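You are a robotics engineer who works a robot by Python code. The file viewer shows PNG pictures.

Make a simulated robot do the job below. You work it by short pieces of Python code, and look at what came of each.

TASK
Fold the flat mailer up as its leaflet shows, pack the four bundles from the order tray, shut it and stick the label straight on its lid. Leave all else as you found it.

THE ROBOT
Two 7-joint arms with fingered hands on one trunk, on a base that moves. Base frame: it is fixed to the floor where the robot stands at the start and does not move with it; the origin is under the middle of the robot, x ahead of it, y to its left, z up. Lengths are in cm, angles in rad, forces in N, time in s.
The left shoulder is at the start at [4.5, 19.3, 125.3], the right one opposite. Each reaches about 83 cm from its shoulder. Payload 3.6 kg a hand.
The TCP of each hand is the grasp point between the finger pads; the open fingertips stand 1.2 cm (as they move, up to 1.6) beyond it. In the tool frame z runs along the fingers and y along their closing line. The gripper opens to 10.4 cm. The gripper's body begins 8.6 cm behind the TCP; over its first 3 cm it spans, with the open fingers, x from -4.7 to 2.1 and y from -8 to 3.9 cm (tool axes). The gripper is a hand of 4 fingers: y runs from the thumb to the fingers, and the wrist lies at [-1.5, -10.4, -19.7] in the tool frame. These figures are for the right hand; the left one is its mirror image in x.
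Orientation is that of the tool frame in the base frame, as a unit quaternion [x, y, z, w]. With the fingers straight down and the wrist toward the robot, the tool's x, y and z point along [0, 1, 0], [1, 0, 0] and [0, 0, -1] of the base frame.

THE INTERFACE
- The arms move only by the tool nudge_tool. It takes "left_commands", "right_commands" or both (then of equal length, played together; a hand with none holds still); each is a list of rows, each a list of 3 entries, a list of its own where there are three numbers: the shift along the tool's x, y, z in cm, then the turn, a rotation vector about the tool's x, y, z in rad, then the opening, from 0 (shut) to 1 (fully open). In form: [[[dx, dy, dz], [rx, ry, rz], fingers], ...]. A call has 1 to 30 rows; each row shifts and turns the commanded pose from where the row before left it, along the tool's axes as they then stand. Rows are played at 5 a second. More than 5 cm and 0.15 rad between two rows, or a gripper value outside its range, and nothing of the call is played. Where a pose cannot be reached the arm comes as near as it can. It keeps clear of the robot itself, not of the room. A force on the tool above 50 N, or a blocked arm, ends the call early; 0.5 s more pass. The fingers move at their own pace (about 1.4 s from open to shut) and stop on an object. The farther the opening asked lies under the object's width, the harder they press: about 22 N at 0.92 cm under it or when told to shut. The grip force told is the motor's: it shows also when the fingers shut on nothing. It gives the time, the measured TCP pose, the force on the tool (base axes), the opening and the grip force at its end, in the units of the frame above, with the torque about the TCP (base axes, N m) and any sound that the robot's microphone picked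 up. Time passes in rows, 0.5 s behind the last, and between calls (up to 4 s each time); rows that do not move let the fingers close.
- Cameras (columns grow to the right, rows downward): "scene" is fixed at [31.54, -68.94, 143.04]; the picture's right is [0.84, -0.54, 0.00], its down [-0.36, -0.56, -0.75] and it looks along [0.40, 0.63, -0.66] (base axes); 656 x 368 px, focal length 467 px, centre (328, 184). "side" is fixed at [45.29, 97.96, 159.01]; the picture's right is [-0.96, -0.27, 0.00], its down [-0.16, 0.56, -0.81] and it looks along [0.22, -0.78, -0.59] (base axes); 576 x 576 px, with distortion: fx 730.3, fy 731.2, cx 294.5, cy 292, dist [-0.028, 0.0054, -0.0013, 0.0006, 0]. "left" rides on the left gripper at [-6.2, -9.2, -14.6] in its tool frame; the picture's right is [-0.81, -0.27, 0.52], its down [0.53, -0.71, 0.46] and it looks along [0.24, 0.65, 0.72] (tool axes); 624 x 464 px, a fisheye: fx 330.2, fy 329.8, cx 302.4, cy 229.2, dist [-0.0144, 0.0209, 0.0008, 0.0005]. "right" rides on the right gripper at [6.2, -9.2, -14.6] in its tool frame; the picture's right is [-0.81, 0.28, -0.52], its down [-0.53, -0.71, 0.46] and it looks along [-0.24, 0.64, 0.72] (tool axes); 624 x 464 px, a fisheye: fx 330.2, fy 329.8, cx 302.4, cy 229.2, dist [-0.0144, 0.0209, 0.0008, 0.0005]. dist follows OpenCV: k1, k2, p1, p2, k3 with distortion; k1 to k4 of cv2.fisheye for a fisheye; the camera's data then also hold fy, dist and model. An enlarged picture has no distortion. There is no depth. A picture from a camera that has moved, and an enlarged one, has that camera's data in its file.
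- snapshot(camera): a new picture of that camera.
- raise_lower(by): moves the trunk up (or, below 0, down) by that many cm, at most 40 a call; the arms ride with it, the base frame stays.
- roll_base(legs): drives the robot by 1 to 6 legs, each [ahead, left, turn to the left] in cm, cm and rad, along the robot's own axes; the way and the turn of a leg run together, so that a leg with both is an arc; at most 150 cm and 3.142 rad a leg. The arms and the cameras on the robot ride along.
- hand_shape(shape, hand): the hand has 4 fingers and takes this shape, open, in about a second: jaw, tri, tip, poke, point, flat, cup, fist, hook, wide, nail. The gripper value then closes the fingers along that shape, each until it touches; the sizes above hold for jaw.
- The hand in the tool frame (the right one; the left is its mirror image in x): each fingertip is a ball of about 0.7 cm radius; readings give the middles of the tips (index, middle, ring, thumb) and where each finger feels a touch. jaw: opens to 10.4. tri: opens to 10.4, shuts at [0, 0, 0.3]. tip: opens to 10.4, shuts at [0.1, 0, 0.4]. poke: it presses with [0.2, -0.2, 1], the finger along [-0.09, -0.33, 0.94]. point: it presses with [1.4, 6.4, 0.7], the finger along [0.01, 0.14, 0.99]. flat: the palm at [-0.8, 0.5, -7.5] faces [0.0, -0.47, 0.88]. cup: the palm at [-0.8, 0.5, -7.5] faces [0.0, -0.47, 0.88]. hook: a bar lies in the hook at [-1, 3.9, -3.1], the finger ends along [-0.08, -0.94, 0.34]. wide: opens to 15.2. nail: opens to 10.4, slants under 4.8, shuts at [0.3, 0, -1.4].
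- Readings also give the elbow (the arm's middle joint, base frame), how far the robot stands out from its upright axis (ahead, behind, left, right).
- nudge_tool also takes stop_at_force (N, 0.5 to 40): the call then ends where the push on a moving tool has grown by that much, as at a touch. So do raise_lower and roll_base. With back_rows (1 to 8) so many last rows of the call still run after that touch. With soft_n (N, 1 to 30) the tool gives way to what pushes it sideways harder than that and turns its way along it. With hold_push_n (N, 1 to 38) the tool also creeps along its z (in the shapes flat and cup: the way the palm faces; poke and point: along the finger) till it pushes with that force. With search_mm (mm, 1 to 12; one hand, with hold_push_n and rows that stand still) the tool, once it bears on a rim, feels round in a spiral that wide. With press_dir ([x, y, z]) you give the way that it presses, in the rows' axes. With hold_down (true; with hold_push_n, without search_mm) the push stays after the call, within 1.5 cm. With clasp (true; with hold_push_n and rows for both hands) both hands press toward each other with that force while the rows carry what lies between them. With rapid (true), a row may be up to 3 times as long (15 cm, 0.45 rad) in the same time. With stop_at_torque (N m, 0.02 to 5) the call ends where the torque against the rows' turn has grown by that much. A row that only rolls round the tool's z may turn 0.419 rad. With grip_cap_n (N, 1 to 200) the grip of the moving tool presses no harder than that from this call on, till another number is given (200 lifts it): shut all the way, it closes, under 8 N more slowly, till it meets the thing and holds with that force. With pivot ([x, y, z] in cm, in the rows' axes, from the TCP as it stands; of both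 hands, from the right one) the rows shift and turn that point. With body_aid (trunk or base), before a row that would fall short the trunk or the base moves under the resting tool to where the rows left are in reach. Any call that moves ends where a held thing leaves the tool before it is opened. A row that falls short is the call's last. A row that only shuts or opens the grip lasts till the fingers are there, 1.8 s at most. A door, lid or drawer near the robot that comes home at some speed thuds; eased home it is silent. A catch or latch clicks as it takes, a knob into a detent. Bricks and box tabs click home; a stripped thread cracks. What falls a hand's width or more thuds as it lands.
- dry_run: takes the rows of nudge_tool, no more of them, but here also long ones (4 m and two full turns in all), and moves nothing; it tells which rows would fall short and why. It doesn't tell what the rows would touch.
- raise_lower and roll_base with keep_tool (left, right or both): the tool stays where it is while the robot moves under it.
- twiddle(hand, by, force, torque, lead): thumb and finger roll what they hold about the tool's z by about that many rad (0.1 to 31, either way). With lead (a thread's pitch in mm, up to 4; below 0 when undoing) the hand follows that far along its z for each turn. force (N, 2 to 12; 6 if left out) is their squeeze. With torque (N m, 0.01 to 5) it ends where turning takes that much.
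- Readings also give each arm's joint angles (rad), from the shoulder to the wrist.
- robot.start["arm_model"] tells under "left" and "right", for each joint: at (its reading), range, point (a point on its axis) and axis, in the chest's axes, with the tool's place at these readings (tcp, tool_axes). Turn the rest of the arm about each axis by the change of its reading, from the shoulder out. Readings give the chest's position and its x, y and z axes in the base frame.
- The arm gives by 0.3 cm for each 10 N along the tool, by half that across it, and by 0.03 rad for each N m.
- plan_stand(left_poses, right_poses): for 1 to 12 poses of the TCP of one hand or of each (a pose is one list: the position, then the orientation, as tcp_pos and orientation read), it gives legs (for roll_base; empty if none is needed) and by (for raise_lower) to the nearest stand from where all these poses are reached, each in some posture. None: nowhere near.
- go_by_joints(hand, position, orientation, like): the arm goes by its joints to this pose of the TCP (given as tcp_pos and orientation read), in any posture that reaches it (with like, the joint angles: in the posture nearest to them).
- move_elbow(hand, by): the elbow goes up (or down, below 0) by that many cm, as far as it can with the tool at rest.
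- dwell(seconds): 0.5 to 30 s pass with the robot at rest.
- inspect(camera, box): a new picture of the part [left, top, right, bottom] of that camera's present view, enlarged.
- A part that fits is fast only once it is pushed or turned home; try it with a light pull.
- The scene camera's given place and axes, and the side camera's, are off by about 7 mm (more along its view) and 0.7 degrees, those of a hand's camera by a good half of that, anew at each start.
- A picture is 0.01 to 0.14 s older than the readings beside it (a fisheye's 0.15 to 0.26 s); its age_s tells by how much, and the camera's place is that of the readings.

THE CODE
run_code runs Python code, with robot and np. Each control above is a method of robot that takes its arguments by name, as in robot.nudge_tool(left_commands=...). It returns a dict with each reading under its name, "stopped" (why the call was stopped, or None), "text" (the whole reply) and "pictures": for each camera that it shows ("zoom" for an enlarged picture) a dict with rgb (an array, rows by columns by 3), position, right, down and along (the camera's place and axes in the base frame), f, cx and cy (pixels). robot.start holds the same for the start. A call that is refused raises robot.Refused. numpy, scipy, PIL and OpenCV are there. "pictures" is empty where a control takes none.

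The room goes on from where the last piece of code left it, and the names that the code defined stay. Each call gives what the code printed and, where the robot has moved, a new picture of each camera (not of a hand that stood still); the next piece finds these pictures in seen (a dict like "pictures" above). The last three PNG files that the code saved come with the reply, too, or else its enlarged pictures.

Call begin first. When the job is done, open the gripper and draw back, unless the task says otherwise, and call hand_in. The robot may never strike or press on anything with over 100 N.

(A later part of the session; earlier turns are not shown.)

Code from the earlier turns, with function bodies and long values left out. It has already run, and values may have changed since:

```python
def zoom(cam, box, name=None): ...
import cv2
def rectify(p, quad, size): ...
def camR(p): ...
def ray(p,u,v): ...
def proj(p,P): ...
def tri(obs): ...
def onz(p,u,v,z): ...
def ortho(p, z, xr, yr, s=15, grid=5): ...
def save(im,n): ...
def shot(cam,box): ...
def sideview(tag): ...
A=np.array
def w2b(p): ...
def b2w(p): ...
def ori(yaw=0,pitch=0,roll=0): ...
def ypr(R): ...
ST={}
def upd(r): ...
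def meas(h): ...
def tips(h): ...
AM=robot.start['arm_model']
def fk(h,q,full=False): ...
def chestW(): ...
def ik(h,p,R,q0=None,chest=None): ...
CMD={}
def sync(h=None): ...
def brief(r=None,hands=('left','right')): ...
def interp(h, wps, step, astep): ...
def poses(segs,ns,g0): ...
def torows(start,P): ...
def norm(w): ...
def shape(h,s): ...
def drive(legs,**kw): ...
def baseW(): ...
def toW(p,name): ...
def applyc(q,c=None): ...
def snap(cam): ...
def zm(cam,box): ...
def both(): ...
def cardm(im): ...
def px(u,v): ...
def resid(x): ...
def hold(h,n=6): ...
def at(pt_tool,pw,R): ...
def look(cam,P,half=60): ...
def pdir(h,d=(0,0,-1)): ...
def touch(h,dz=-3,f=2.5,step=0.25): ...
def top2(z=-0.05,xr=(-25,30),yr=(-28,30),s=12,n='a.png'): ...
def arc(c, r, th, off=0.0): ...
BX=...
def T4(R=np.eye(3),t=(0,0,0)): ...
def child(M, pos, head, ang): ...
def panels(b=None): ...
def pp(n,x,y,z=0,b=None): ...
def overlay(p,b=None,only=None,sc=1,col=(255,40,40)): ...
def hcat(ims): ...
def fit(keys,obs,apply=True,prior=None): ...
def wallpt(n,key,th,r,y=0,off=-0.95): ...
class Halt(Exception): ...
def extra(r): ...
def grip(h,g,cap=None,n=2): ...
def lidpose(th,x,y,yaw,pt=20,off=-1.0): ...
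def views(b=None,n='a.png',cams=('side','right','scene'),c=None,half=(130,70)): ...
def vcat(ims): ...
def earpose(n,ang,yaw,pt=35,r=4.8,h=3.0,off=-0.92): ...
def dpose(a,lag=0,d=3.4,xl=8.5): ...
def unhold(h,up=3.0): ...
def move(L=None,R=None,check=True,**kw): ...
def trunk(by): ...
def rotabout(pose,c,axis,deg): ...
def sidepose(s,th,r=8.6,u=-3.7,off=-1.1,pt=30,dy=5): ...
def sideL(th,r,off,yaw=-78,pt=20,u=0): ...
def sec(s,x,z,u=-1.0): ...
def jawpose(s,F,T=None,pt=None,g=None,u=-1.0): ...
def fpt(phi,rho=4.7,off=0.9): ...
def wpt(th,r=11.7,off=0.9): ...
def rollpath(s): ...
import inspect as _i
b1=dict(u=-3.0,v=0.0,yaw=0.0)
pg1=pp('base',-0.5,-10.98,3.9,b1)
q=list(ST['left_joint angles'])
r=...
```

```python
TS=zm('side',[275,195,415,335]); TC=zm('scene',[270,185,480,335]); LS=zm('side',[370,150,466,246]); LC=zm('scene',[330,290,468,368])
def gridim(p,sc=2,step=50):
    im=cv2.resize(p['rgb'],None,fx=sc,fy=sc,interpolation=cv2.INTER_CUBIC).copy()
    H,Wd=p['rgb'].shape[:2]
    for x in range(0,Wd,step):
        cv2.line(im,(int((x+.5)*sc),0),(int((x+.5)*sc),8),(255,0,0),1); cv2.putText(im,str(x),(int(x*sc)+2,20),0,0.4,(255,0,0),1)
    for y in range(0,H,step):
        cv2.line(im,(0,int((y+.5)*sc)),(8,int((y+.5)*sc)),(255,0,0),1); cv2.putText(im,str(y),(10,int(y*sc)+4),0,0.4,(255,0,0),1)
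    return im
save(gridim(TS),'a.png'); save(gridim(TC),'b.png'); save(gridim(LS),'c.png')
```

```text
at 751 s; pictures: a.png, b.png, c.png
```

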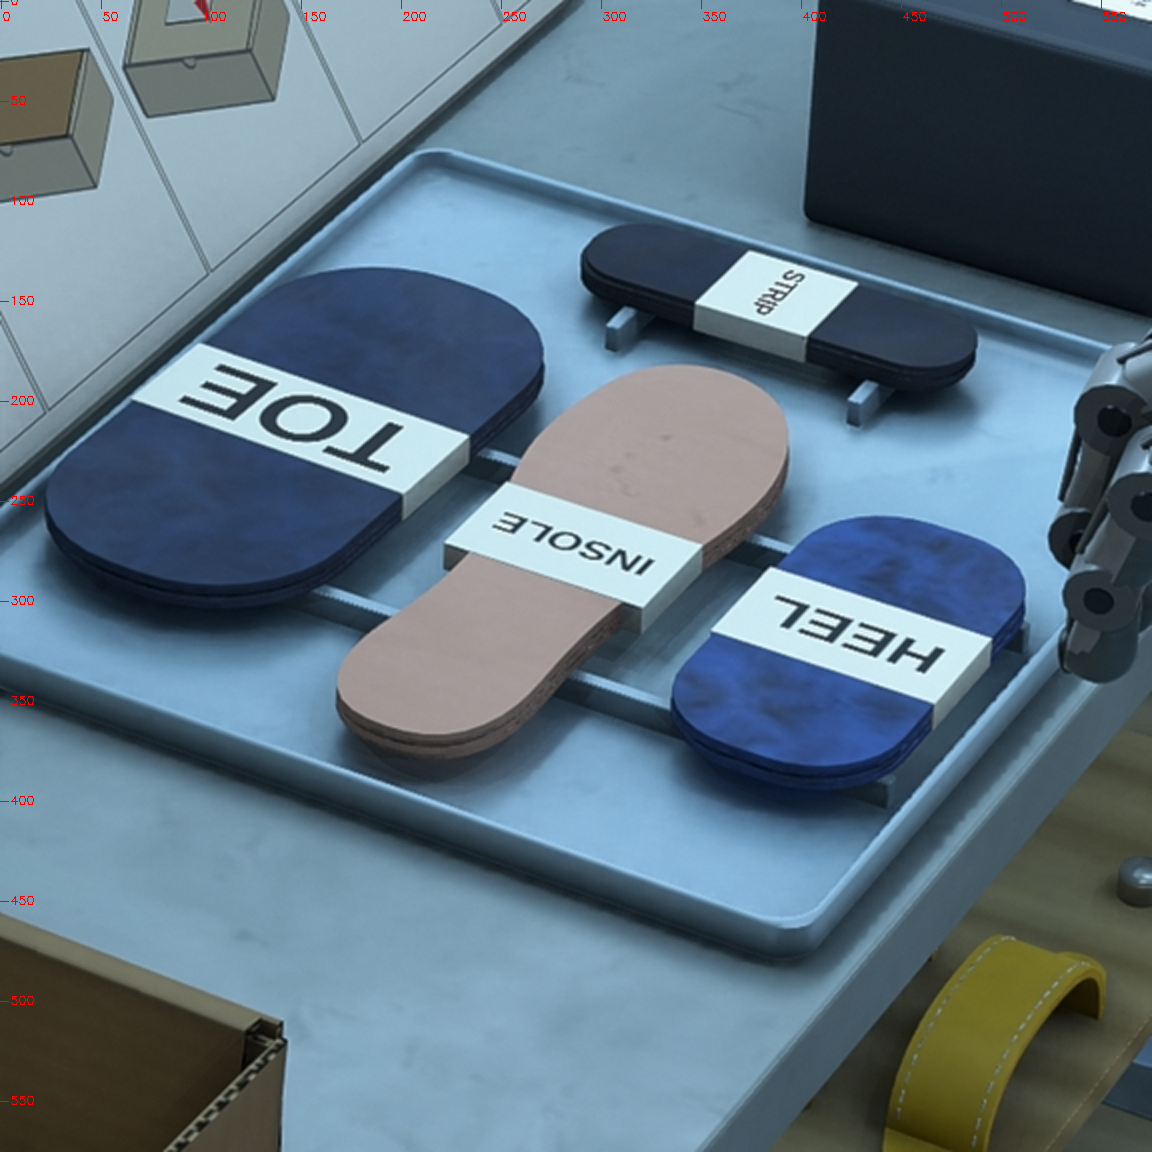

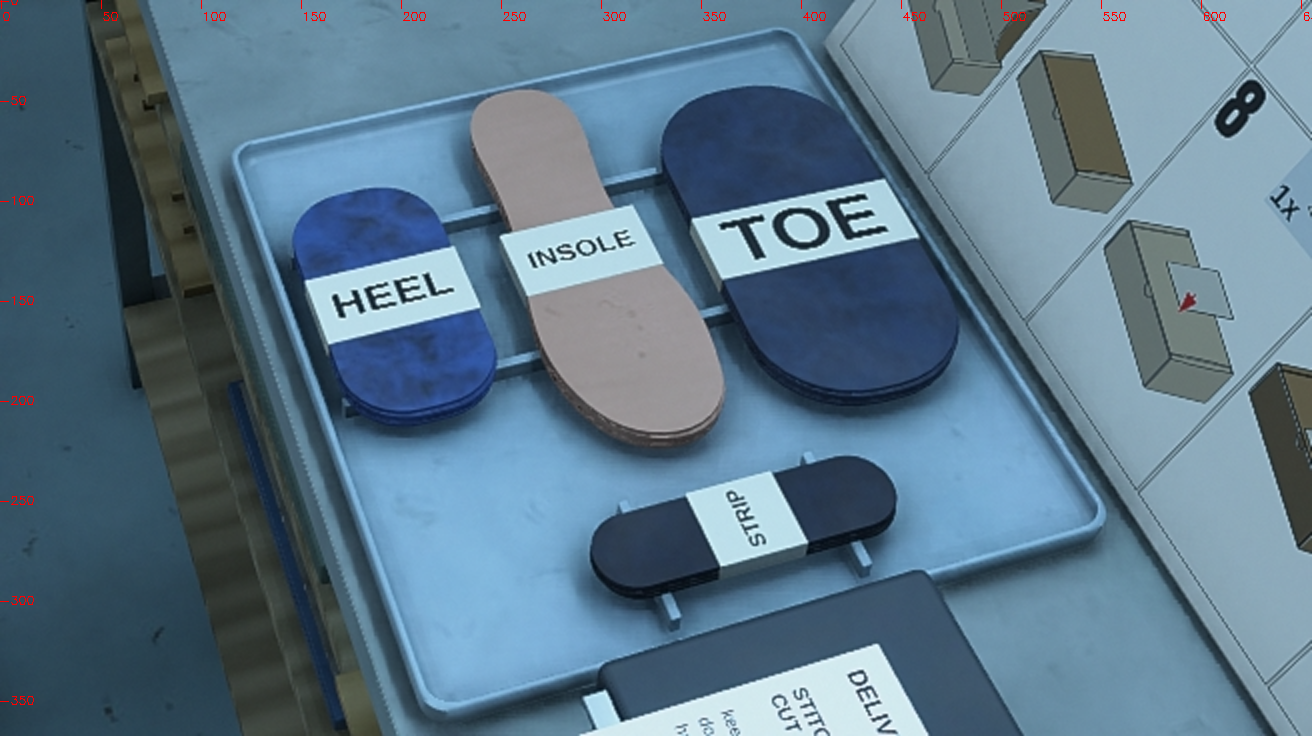

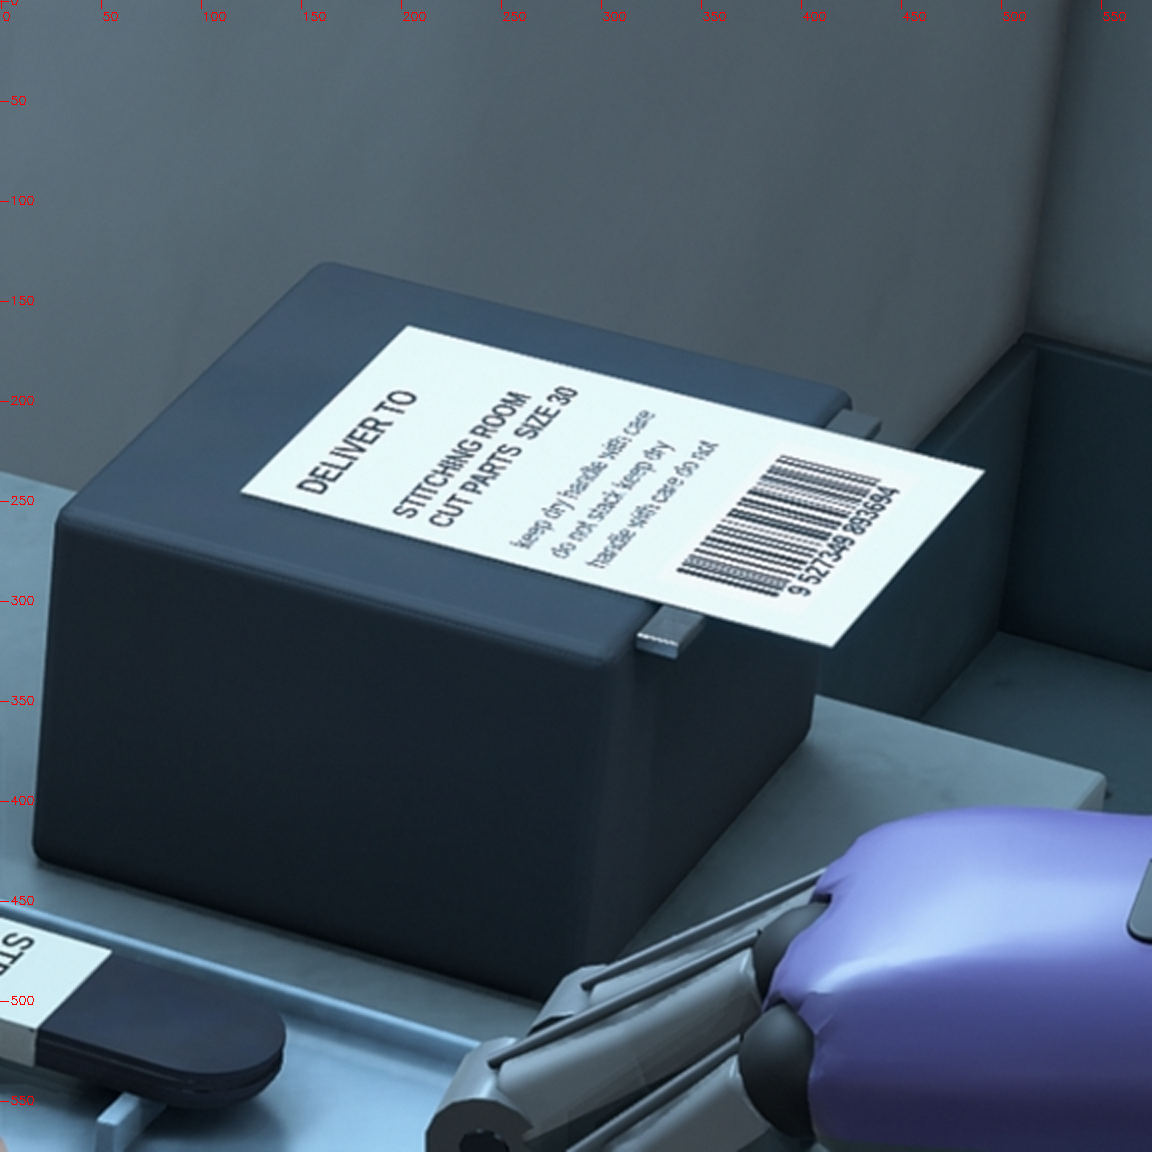

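```python
def h2(uv): return (uv[0]/2-0.25,uv[1]/2-0.25)
D={'TOE':([(131,398),(198,344),(470,435),(402,494)],[(885,180),(919,238),(723,280),(692,218)],(402,517)),
'INSOLE':([(444,544),(507,482),(703,544),(642,609)],[(633,205),(664,264),(528,297),(500,235)],(642,632)),
'HEEL':([(710,632),(771,567),(991,638),(932,706)],[(454,247),(482,309),(329,345),(305,280)],(932,729)),
'STRIP':([(695,307),(749,251),(858,284),(806,339)],[(772,471),(807,541),(720,568),(686,493)],(806,362))}
BD={}
for k,(s,c,bot) in D.items():
    X=[tri([(TS,*h2(a)),(TC,*h2(b))]) for a,b in zip(s,c)]
    P=A([x[0] for x in X]); BD[k]=P
    o,d=ray(TS,*h2(bot)); t=((P[3]-o)[:2]@d[:2])/(d[:2]@d[:2]); 
    print(k,P.round(2).tolist(),'err',[round(float(x[1][0]),2) for x in X],'bottom z',(o+d*t)[2].round(2),'ctr',P.mean(0).round(2))
for a,b in zip([(240,492),(408,326),(832,647)],[(857,248),(1100,690),(166,459)]): print('label',tri([(LS,*h2(a)),(LC,*h2(b))]))
z=np.mean([BD[k][:,2].mean() for k in BD]); print(z)
save(hcat([ortho(TS,z,(-16,12),(-54,-24),s=30,grid=2),ortho(TC,z,(-16,12),(-54,-24),s=30,grid=2)]),'a.png')
```

```text
TOE [[9.34, -36.73, 1.74], [9.23, -39.87, 1.7], [1.16, -39.58, 1.74], [1.28, -36.32, 1.76]] err [0.04, 0.03, 0.04, 0.04] bottom z 1.06 ctr [  5.25 -38.12   1.73]
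INSOLE [[-0.63, -34.96, 1.72], [-0.65, -38.16, 1.74], [-6.1, -38.14, 1.75], [-6.09, -34.89, 1.75]] err [0.05, 0.04, 0.01, 0.04] bottom z 1.06 ctr [ -3.37 -36.54   1.74]
HEEL [[-7.93, -34.89, 1.71], [-7.93, -38.14, 1.71], [-13.8, -38.07, 1.73], [-13.79, -34.78, 1.73]] err [0.02, 0.02, 0.0, 0.01] bottom z 1.07 ctr [-10.86 -36.47   1.72]
STRIP [[-0.76, -48.14, 1.64], [-0.83, -51.21, 1.75], [-4.0, -51.24, 1.68], [-3.97, -48.11, 1.69]] err [0.08, 0.04, 0.0, 0.06] bottom z 0.97 ctr [ -2.39 -49.68   1.69]
label (array([ -2.63, -58.51,   7.25]), array([0.04, 0.04]))
label (array([ -2.56, -66.1 ,   7.25]), array([0.03, 0.03]))
label (array([-14.02, -58.61,   7.25]), array([0.02, 0.02]))
1.7209781314734123
at 751 s; pictures: a.png
```

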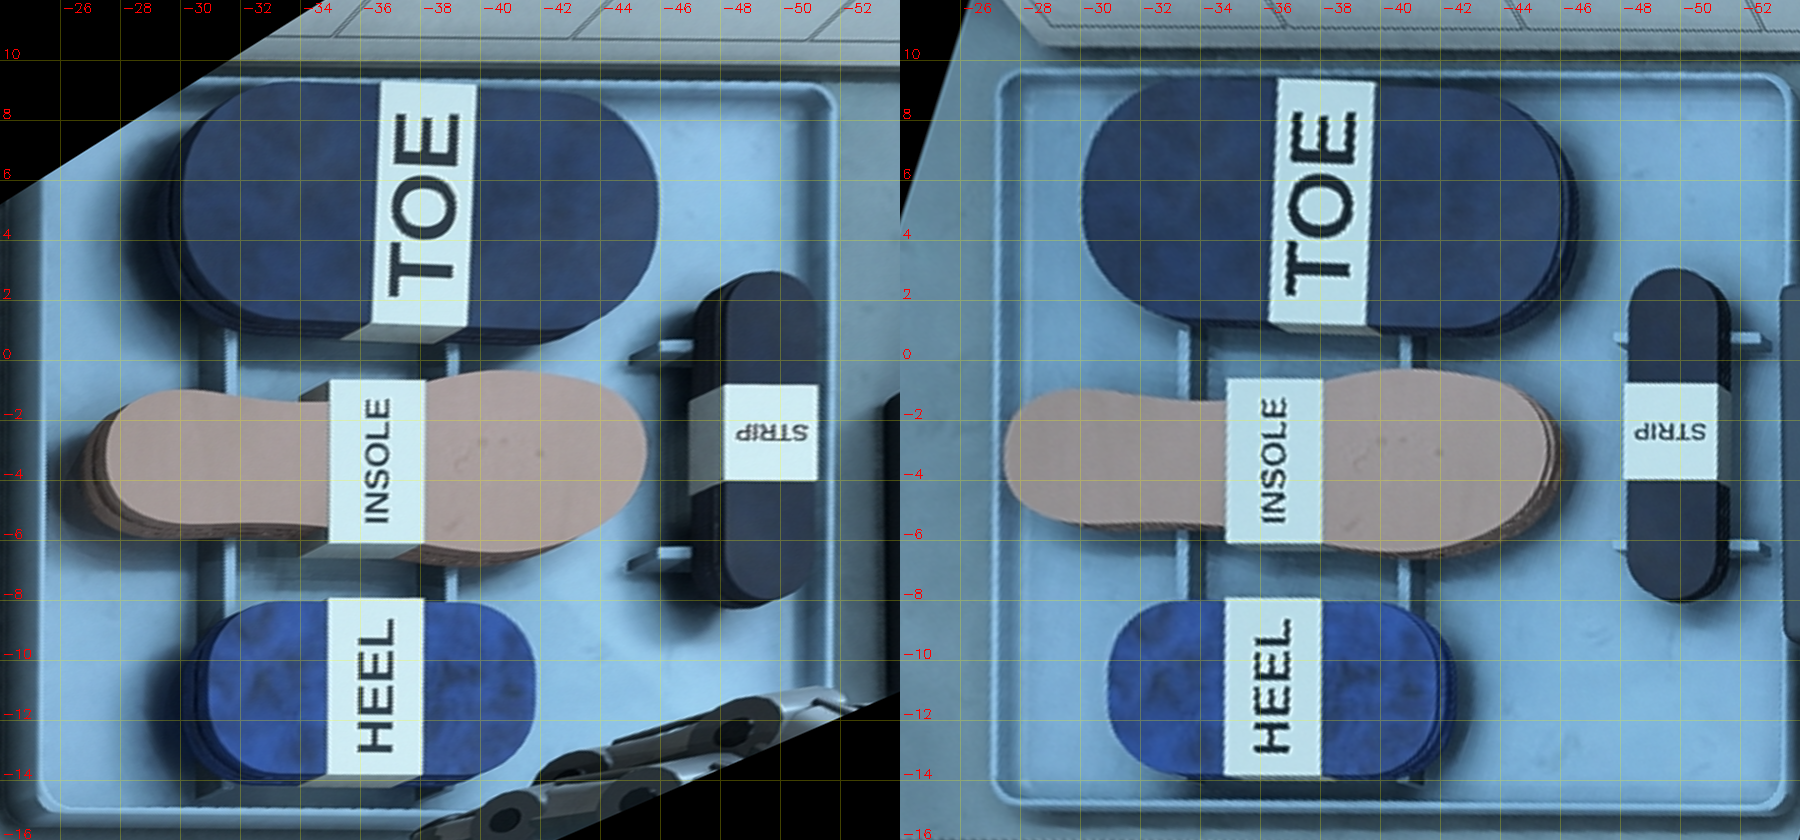

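```python
BU={'TOE':dict(c=(5.25,-38.0),w=8.1,yaw=-2.5),'INSOLE':dict(c=(-3.37,-36.54),w=5.46,yaw=0),'HEEL':dict(c=(-10.86,-36.47),w=5.87,yaw=-0.5),'STRIP':dict(c=(-2.39,-49.68),w=3.1,yaw=90)}
bw=baseW()[0]; tgt=A([-51,-9.0]); d=tgt-bw
move(L=(A([-14,30,15])-[d[0],d[1],0],ori(-55,15,0),0.6),R=(A([-7,-38,15])-[d[0],d[1],0],ori(0,10,0),0.6),step=2.5,still=1)
r=upd(robot.raise_lower(by=4)); sync()
drive([[0,float(d[1]),0],[float(d[0]),0,0.0025]])
print(baseW(),chestW()[0]); brief()
print(np.round(ST['left_joint angles'],2),np.round(ST['right_joint angles'],2))
```

```text
L [-32.87  53.81  15.25] ypr [-55.  15.   0.] F [-0.1  0.2  0.4] w 6.28 gf 0.0 dcmd [ 0.    0.12 -0.25] 
R [-25.93 -14.21  15.04] ypr [-0. 10.  0.] F [ 0.6 -0.6  0. ] w 6.16 gf 0.0 dcmd [ 0.06  0.15 -0.04] 
[29.3, 16.67, -0.274] None
(array([-51.49,  -9.22]), -0.007500000000000007) [-49.07  -9.48  50.44]
L [-14.36  29.68  19.12] ypr [-55.  15.  -0.] F [0.2 0.9 0.5] w 6.28 gf 0.0 dcmd [0. 0. 0.] 
R [ -7.36 -38.46  19.15] ypr [ 0. 10.  0.] F [ 0.1 -0.1 -0.4] w 6.16 gf 0.1 dcmd [0. 0. 0.] 
[ 0.05  0.88  0.51  1.7   1.74 -1.4  -1.15] [ 0.25  0.55  0.13  2.24  0.46 -1.34  0.24]
at 759 s; pictures: scene, right, left, side
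```

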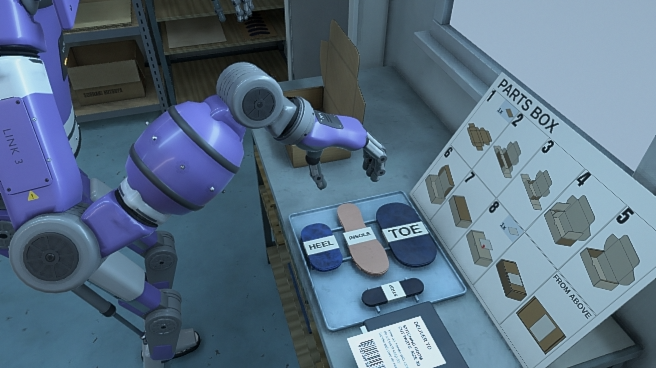

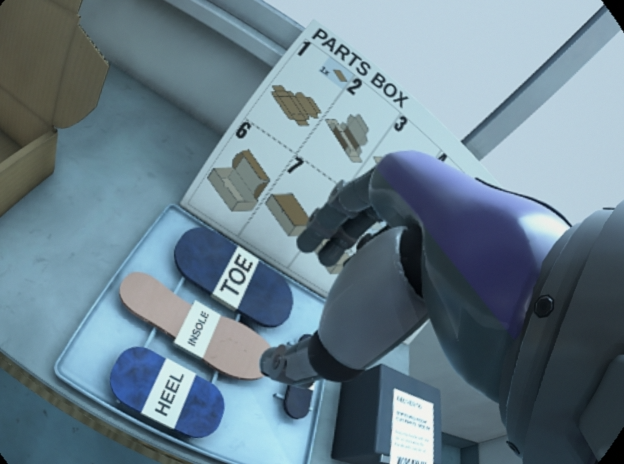

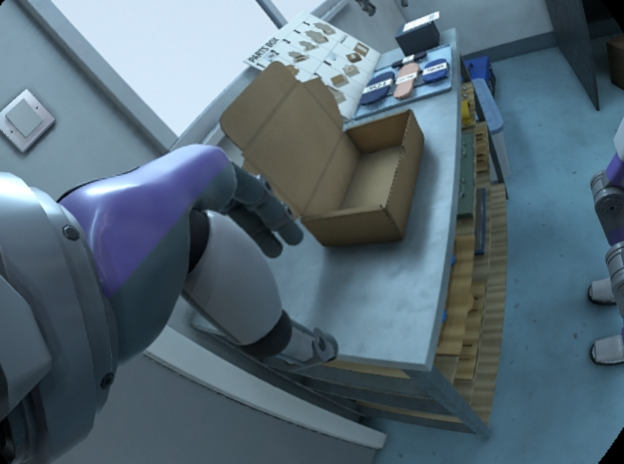

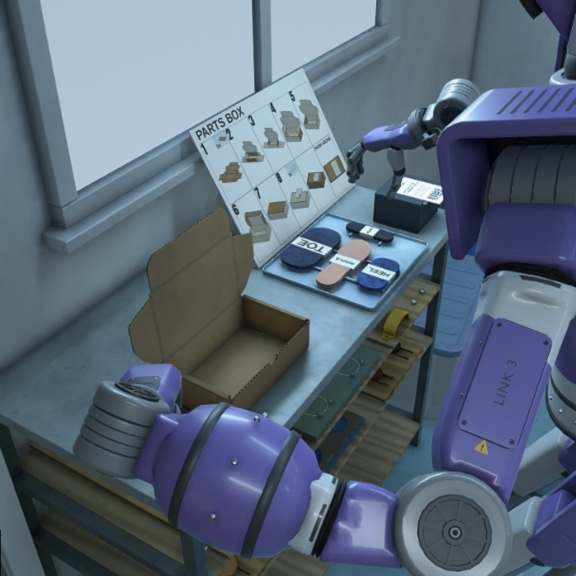

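```python
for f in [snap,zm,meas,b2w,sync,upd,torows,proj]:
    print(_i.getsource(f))
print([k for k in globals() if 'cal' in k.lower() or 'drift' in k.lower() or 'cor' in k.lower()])
move(R=(A([-4,-37,9]),ori(0,0,0),0.82),step=2,still=3)
def marks(p,P,sc=2,r=3,col=(255,0,0)):
    im=cv2.resize(p['rgb'],None,fx=sc,fy=sc,interpolation=cv2.INTER_CUBIC).copy()
    for u,v in (proj(p,A(P))+0.5)*sc-0.5: cv2.circle(im,(int(u*16),int(v*16)),int(r*16),col,1,cv2.LINE_AA,4)
    return im
def tipsim(p,h='right',sc=1.5):
    im=cv2.resize(p['rgb'],None,fx=sc,fy=sc,interpolation=cv2.INTER_CUBIC).copy()
    for T in tips(h):
        u,v=(proj(p,T)[0]+0.5)*sc-0.5; rr=0.7*p['f']/((T-p['position'])@p['along'])*sc
        cv2.circle(im,(int(u*16),int(v*16)),int(rr*16),(255,0,0),1,cv2.LINE_AA,4)
    return im
pR=snap('right'); save(marks(pR,np.vstack(list(BD.values()))),'a.png')
c=meas('right')[0]+[0,0,2]
p1=look('scene',c,40); p2=look('side',c,45)
save(hcat([tipsim(p1,sc=1.6),tipsim(p2,sc=1.3)]),'b.png')
```

```text
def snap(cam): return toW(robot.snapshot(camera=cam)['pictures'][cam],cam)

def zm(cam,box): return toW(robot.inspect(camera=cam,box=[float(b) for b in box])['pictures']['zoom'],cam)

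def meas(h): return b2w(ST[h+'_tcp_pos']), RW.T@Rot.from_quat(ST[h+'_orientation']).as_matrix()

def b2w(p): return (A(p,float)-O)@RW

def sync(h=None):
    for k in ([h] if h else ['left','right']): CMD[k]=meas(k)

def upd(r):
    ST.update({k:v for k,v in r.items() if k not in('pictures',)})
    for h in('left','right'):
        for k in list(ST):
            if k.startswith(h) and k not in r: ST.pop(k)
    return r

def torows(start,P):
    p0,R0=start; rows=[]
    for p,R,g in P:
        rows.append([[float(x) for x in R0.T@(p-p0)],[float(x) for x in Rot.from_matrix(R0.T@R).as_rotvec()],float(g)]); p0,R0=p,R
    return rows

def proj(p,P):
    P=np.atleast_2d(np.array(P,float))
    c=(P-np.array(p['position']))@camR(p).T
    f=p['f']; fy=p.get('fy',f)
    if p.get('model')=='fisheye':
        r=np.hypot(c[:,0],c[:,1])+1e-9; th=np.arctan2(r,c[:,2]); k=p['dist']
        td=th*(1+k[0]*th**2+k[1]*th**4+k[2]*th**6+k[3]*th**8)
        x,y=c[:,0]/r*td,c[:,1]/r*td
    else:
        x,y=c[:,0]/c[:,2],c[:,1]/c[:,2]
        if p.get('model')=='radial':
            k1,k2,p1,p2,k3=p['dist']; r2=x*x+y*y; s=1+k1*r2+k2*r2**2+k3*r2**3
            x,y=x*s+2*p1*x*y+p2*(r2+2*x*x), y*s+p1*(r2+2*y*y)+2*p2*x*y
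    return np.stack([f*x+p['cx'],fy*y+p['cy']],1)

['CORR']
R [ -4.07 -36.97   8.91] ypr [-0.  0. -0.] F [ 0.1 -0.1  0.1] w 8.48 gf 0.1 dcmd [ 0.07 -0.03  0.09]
at 761 s; pictures: scene, right, side, a.png, b.png
```

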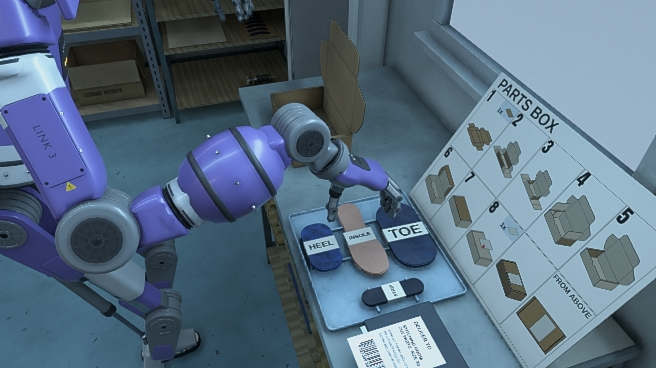

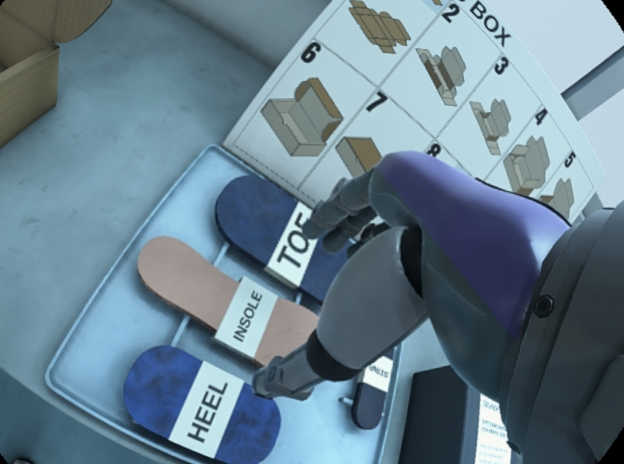

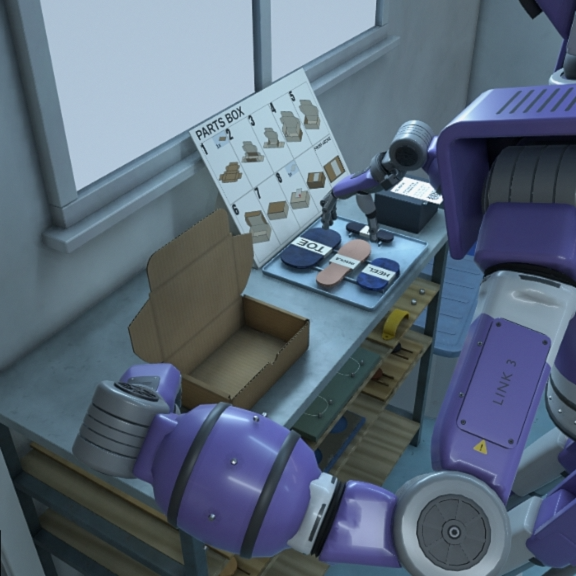

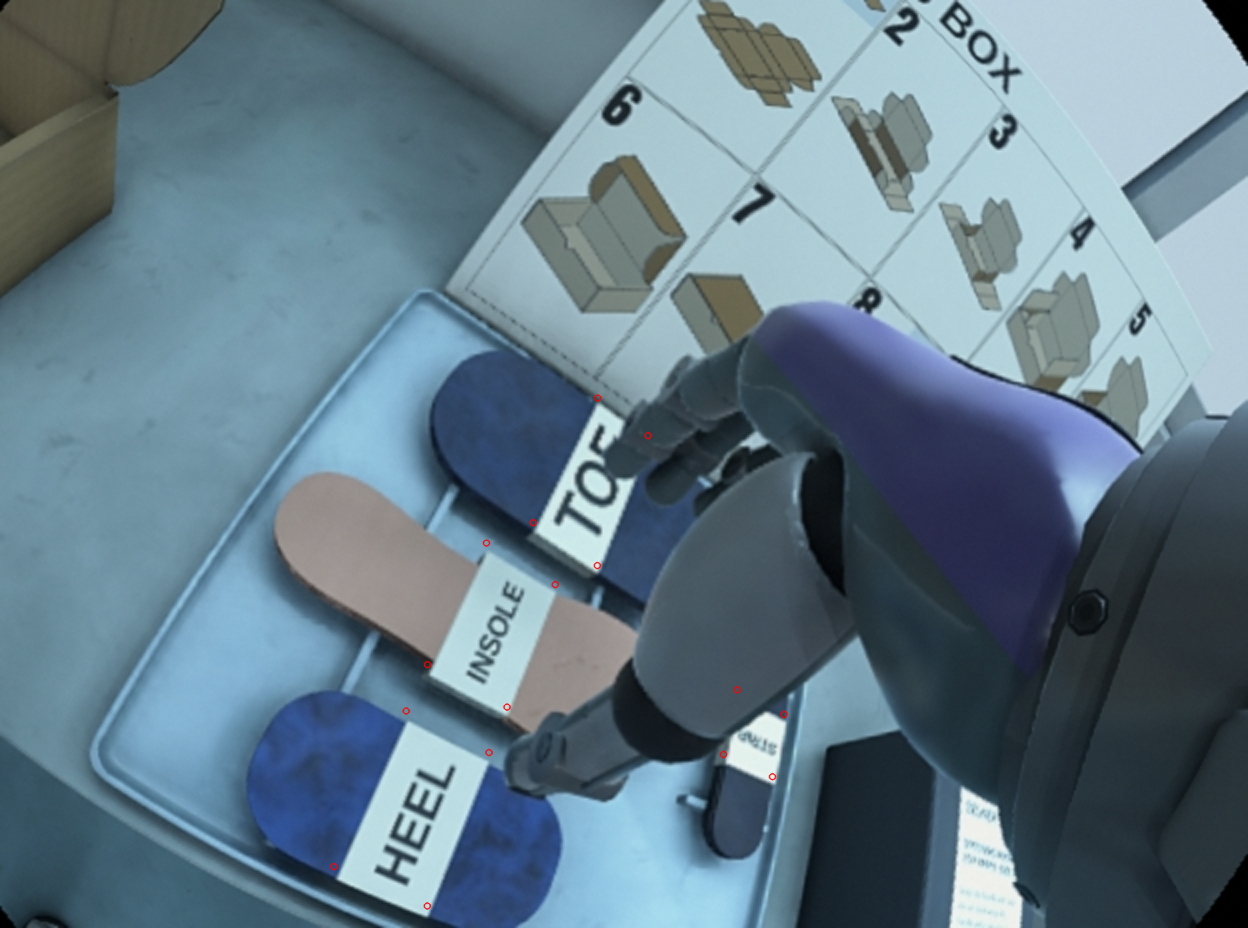

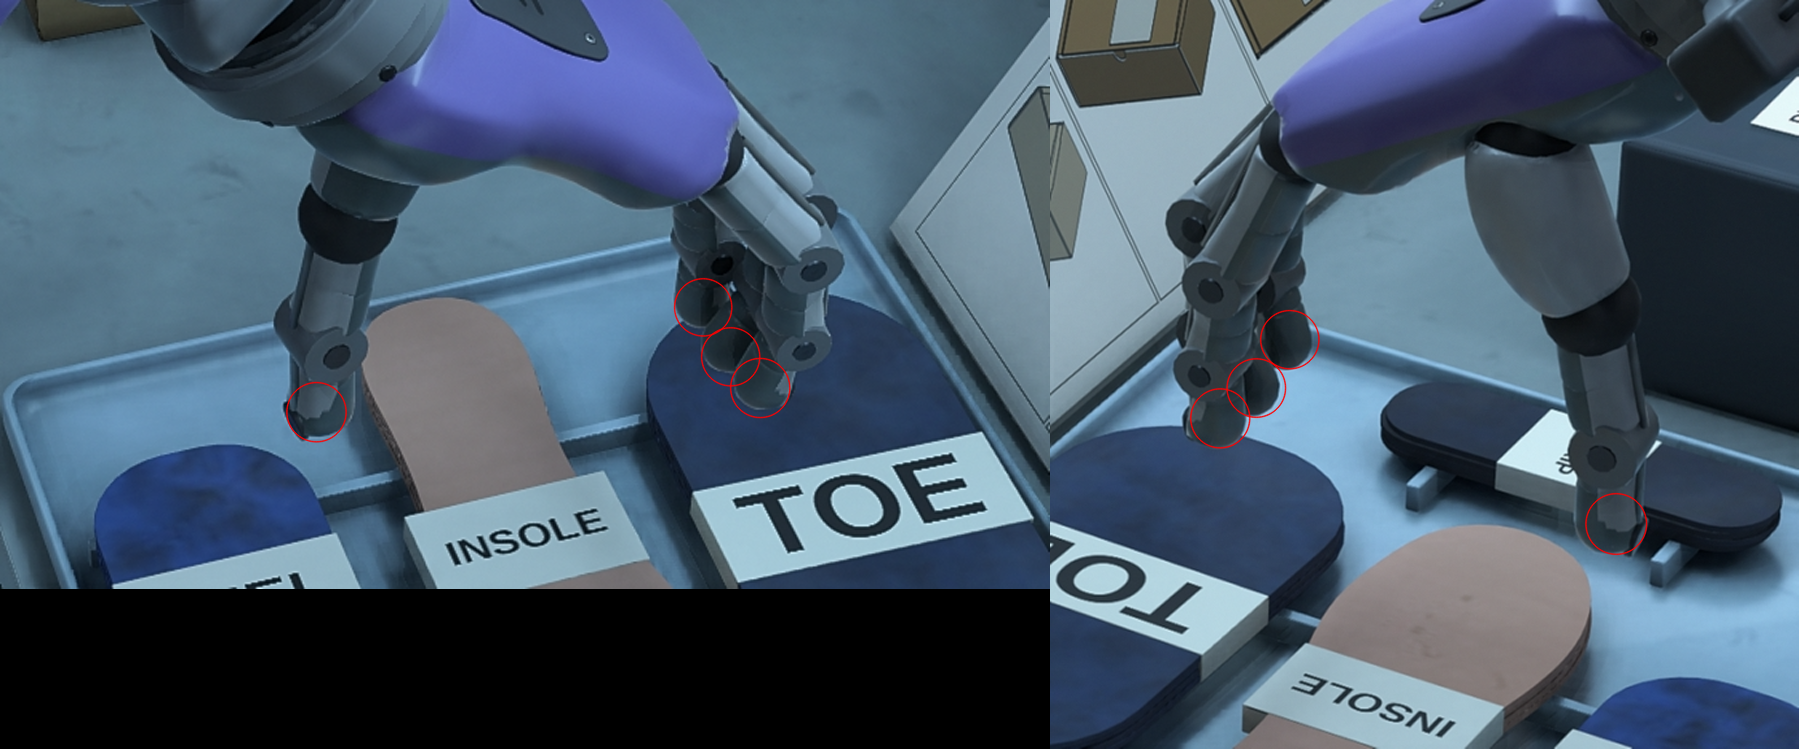

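```python
def toolpt(p,uv,sc,x,h='right'):
    P,Rm=meas(h); o,d=ray(p,(uv[0]+.5)/sc-.5,(uv[1]+.5)/sc-.5); o=Rm.T@(o-P); d=Rm.T@d; return (o+d*(x-o[0])/d[0]).round(2)
print(ST['right_fingertips'])
print('ring PIP c',toolpt(p1,(815,271),1.6,-3.6),'edge',toolpt(p1,(843,262),1.6,-3.6),'DIP',toolpt(p1,(804,351),1.6,-3.5),'edge',toolpt(p1,(831,343),1.6,-3.5))
print('thumb IP',toolpt(p1,(337,357),1.6,-0.7),toolpt(p1,(275,322),1.6,0.3),'MCP edge',toolpt(p1,(297,218),1.6,0))
print('index PIP',toolpt(p2,(1211-1050,291),1.3,1.4),toolpt(p2,(1182-1050,285),1.3,1.4),'mid',toolpt(p2,(1166-1050,222),1.3,-0.4),'DIP',toolpt(p2,(1175-1050,372),1.3,1.3))
print('thumb',toolpt(p2,(1601-1050,459),1.3,0.7),toolpt(p2,(1658-1050,420),1.3,-0.3),toolpt(p2,(1641-1050,300),1.3,0))
obs=[('TOE',3,(533,536)),('TOE',2,(598,573)),('INSOLE',0,(487,552)),('INSOLE',1,(556,592)),('INSOLE',3,(430,676)),('INSOLE',2,(507,716)),('HEEL',0,(407,722)),('HEEL',1,(488,766)),('HEEL',3,(339,878)),('HEEL',2,(429,915))]
for k,i,uv in obs: print(k,i,(onz(pR,*h2(uv),1.73)-BD[k][i]).round(2))
```

```text
[[0.6, 5.01, 0.41], [-1.14, 4.99, 0.46], [-2.78, 4.99, -0.05], [0.05, -5.12, 0.38]]
ring PIP c [-3.6   5.55 -4.42] edge [-3.6   6.23 -4.5 ] DIP [-3.5   5.62 -1.76] edge [-3.5   6.29 -1.82]
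thumb IP [-0.7  -4.88 -2.08] [ 0.3  -6.06 -2.62] MCP edge [ 0.   -5.64 -6.01]
index PIP [ 1.4   4.9  -3.47] [ 1.4   5.67 -3.41] mid [-0.4   7.12 -3.79] DIP [ 1.3   5.85 -0.96]
thumb [ 0.7  -4.93 -1.65] [-0.3  -5.83 -2.45] [ 0.   -5.32 -5.58]
TOE 3 [-0.53 -0.25 -0.03]
TOE 2 [-0.3  -0.17 -0.01]
INSOLE 0 [-0.33 -0.19  0.01]
INSOLE 1 [-0.27 -0.17 -0.01]
INSOLE 3 [-0.33 -0.27 -0.02]
INSOLE 2 [-0.31 -0.15 -0.02]
HEEL 0 [-0.35 -0.19  0.02]
HEEL 1 [-0.48 -0.16  0.02]
HEEL 3 [-0.28 -0.31  0.  ]
HEEL 2 [-0.28 -0.18  0.  ]
at 761 s; pictures: none, as the robot has not moved
```

```python
shape('right','tri'); robot.dwell(seconds=1)
for g in (0.8,0.6):
    grip('right',g,n=4); print(ST['right_fingertips'])
# leaflet points (grid crossings) from the two fixed cameras
for a,b in [((208,272),(928,173)),((361,145),(1026,320)),((46,411),(841,48))]:
    print(tri([(TS,*h2(a)),(TC,*h2(b))]))
for a,b in [((46,411),(928,173)),((208,272),(1026,320)),((361,145),(1138,490))]:
    print(tri([(TS,*h2(a)),(TC,*h2(b))]))
print(tri([(snap('side'),190,129),(snap('scene'),502,72)]))
```

```text
R [ -4.07 -36.97   8.91] ypr [-0.  0. -0.] F [0.2 0.2 0.2] w 8.35 gf 0.1 dcmd [ 0.07 -0.03  0.09] 
[[0.84, 4.77, 0.35], [-0.93, 4.94, 0.4], [-2.53, -0.75, -5.53], [-0.04, -5.01, 0.34]]
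R [ -4.08 -36.97   8.91] ypr [-0.  0. -0.] F [-0.1  0.   0.2] w 6.28 gf 0.1 dcmd [ 0.08 -0.03  0.09] 
[[0.96, 3.8, 0.46], [-0.87, 3.82, 0.4], [-2.53, -0.75, -5.53], [-0.04, -3.79, 0.33]]
(array([  9.02, -39.38,   4.48]), array([0.45, 0.45]))
(array([  8.91, -46.96,   4.5 ]), array([0.5, 0.5]))
(array([  9.12, -31.89,   4.31]), array([0.38, 0.38]))
(array([ 11.59, -36.23,   0.91]), array([0.07, 0.07]))
(array([ 11.54, -44.23,   0.91]), array([0.07, 0.07]))
(array([ 11.47, -52.28,   0.84]), array([0.09, 0.09]))
(array([ 26.07, -27.79,  26.47]), array([0.05, 0.05]))
at 766 s; pictures: scene, right, side
```

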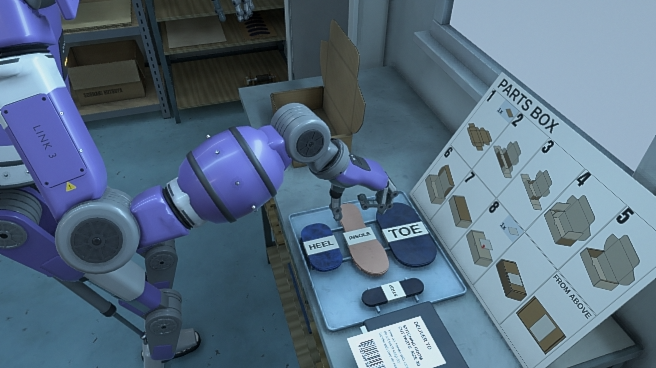

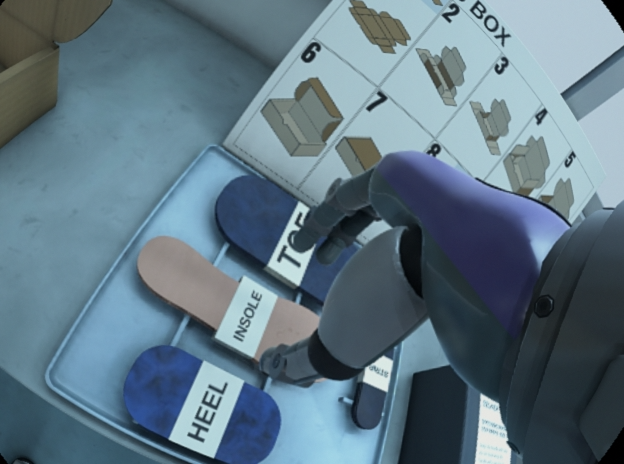

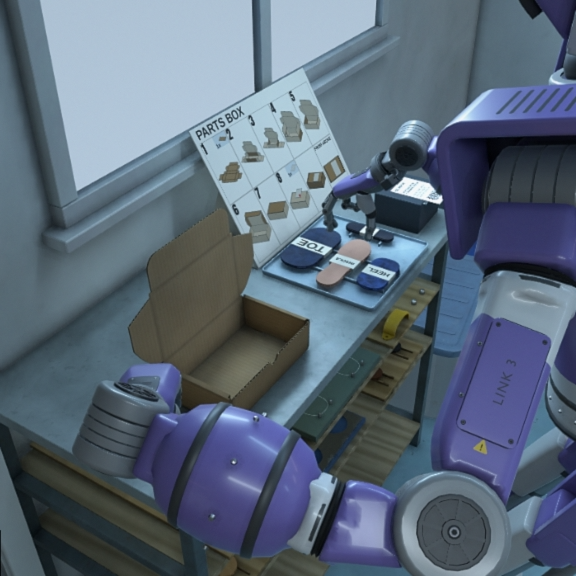

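```python
DU=A([-0.2,-0.1,0])
def gopen(w): return float(np.clip((w/2+0.7-0.68)/5.25,0,1))
def pickpose(k,z,du=0):
    b=BU[k]; Rr=ori(b['yaw'],0,0); return A([*b['c'],z])+DU+Rr[:,1]*du,Rr
def handview(n='a.png',h='right',half=(30,35)):
    c=meas(h)[0]+[0,0,0.5]
    p1=look('scene',c,half[0]); p2=look('side',c,half[1]); pR=snap(h)
    save(hcat([tipsim(p1,h,sc=1.3)[:,100:753],tipsim(p2,h,sc=0.83),cv2.resize(pR['rgb'][120:464,120:480],None,fx=1.39,fy=1.39)]),n)
g=gopen(6.5); p,Rr=pickpose('HEEL',1.8,-0.08)
move(R=[(p+[0,0,5],Rr,g),(p+[0,0,1.5],Rr,g)],step=1.5,still=2)
r=move(R=(p,Rr,g),step=0.25,still=2,stop_at_force=2)
print(tips('right'))
handview()
```

```text
R [-11.4  -36.51   3.23] ypr [-0. -0. -0.] F [-0.   0.1  0.2] w 6.45 gf 0.1 dcmd [ 0.26 -0.06  0.07] 
R [-11.09 -36.59   1.8 ] ypr [-1.  0.  0.] F [-0.7  0.1  1.2] w 6.46 gf 0.2 dcmd [-0.05  0.02  0.  ] {'touch': [None, [-0.94, 5.04, 0.19], None, [-0.07, -3.78, 1.01]]}
[[ -7.23 -35.74   1.39]
 [ -7.19 -37.55   1.37]
 [-11.9  -39.12   7.32]
 [-15.1  -36.48   1.43]]
at 770 s; pictures: scene, right, side, a.png
```

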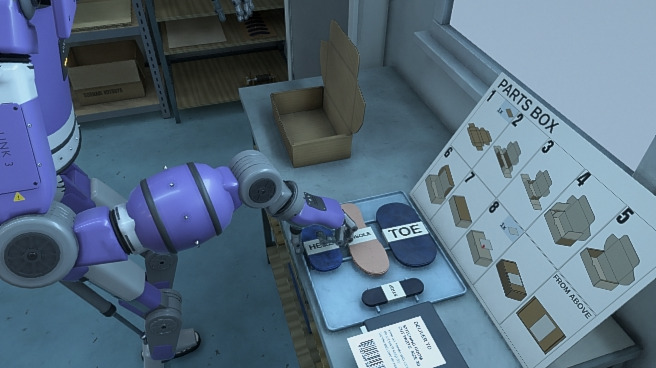

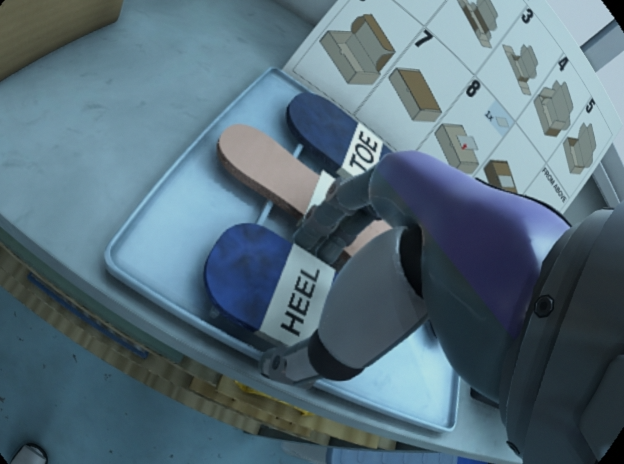

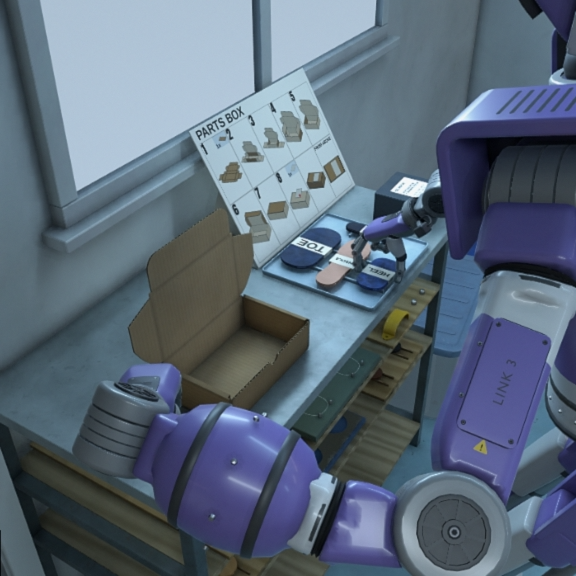

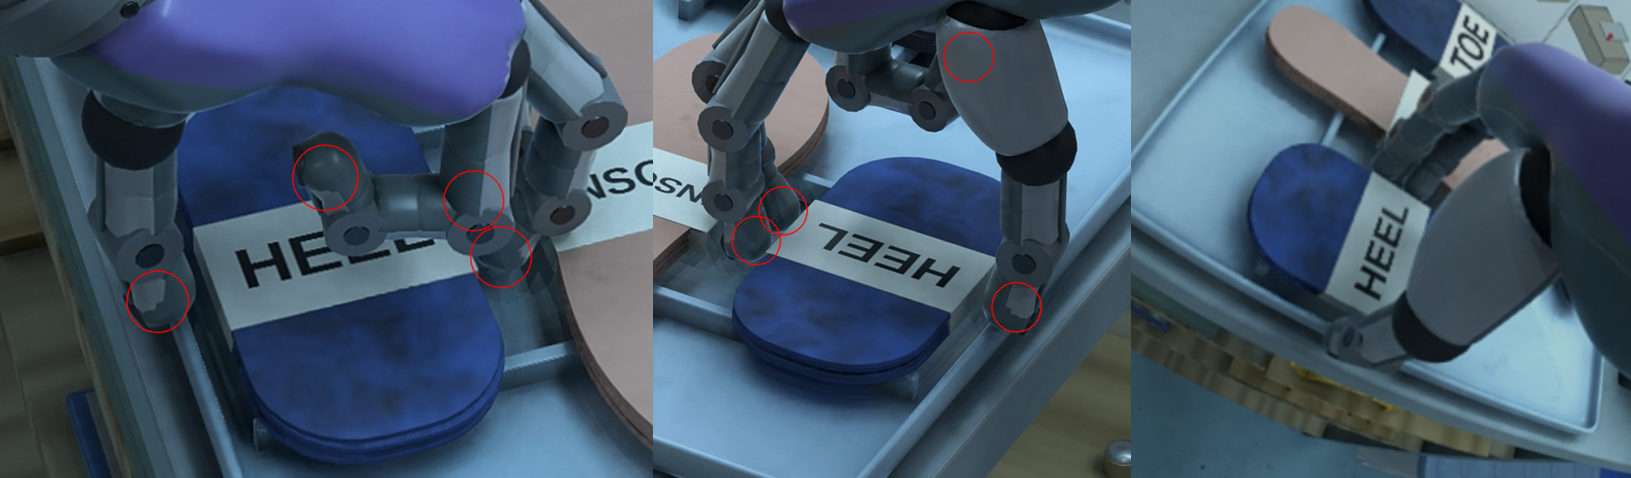

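```python
move(R=(CMD['right'][0]+[0,0,0.04],None,0.5),step=1,still=0,keep=True,grip_cap_n=10,quiet=True)
grip('right',0.3,cap=10,n=5)
move(R=(CMD['right'][0]+[0,0,3],None),step=0.6,still=2,keep=True)
handview()
```

```text
R [-11.09 -36.59   1.84] ypr [-1.  0.  0.] F [-0.   0.3  0.6] w 5.15 gf 9.4 dcmd [-0.05  0.02 -0.  ] {'touch': [[0.9, 2.79, 0.41], [-0.94, 2.71, 0.47], None, [-0.01, -3.08, 0.32]]}
R [-11.15 -36.55   4.83] ypr [-1.  0.  0.] F [ 0.2  0.1 -0.1] w 5.15 gf 9.8 dcmd [ 0.01 -0.02  0.01] {'touch': [[0.94, 2.66, 0.39], [-0.87, 2.69, 0.34], None, [-0.03, -3.19, 0.31]]}
at 774 s; pictures: scene, right, side, a.png
```

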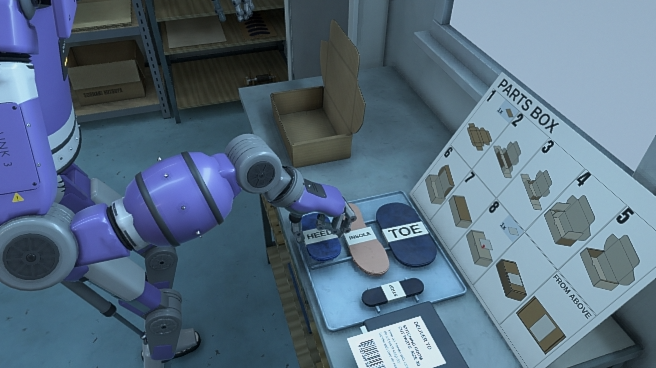

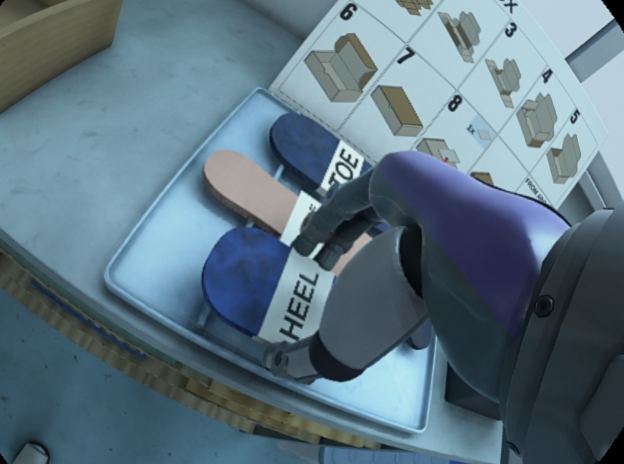

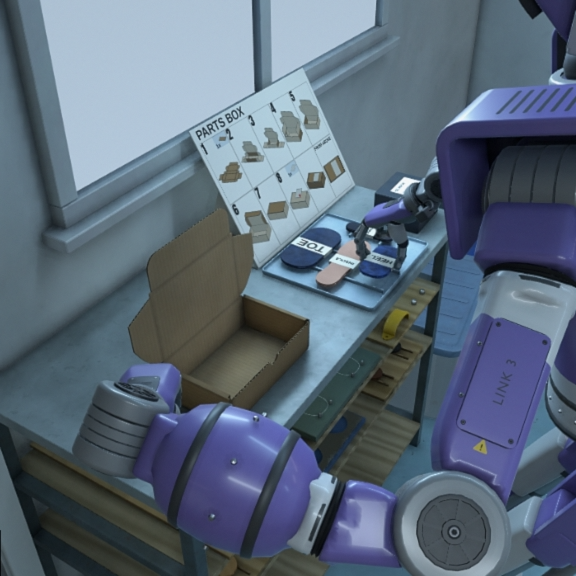

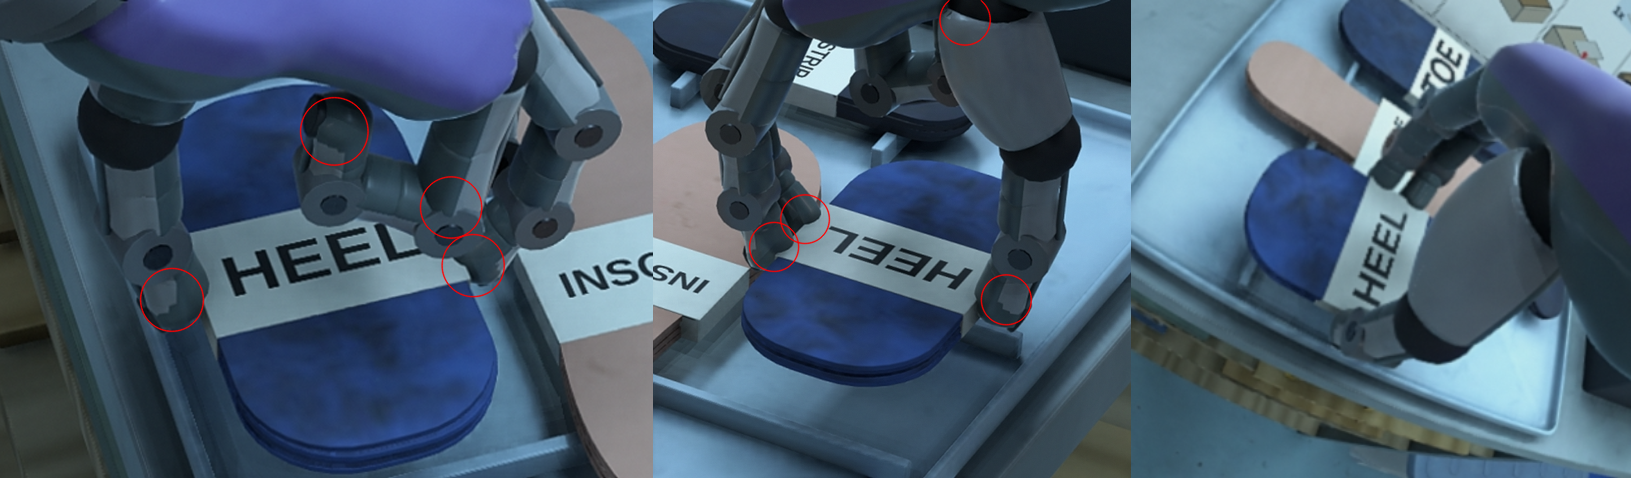

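```python
p0=CMD['right'][0]
move(R=[(A([-8,-35,10.5]),ori(0,0,0)),(A([-5,-12,10.5]),None),(A([-3.4,0,10]),None)],step=2.2,still=3,keep=True)
views(BX,cams=('side','right','left','scene'),c=pp('base',0,0,4),half=(100,55))
```

```text
R [-3.52 -0.04 10.15] ypr [-0.  0. -0.] F [-0.5  0.  -0.3] w 5.15 gf 10.2 dcmd [ 0.12  0.04 -0.15] {'touch': [[0.87, 2.73, 0.45], [-0.86, 2.7, 0.47], None, [0.06, -3.1, 0.28]]}
at 779 s; pictures: scene, right, side, a.png
```

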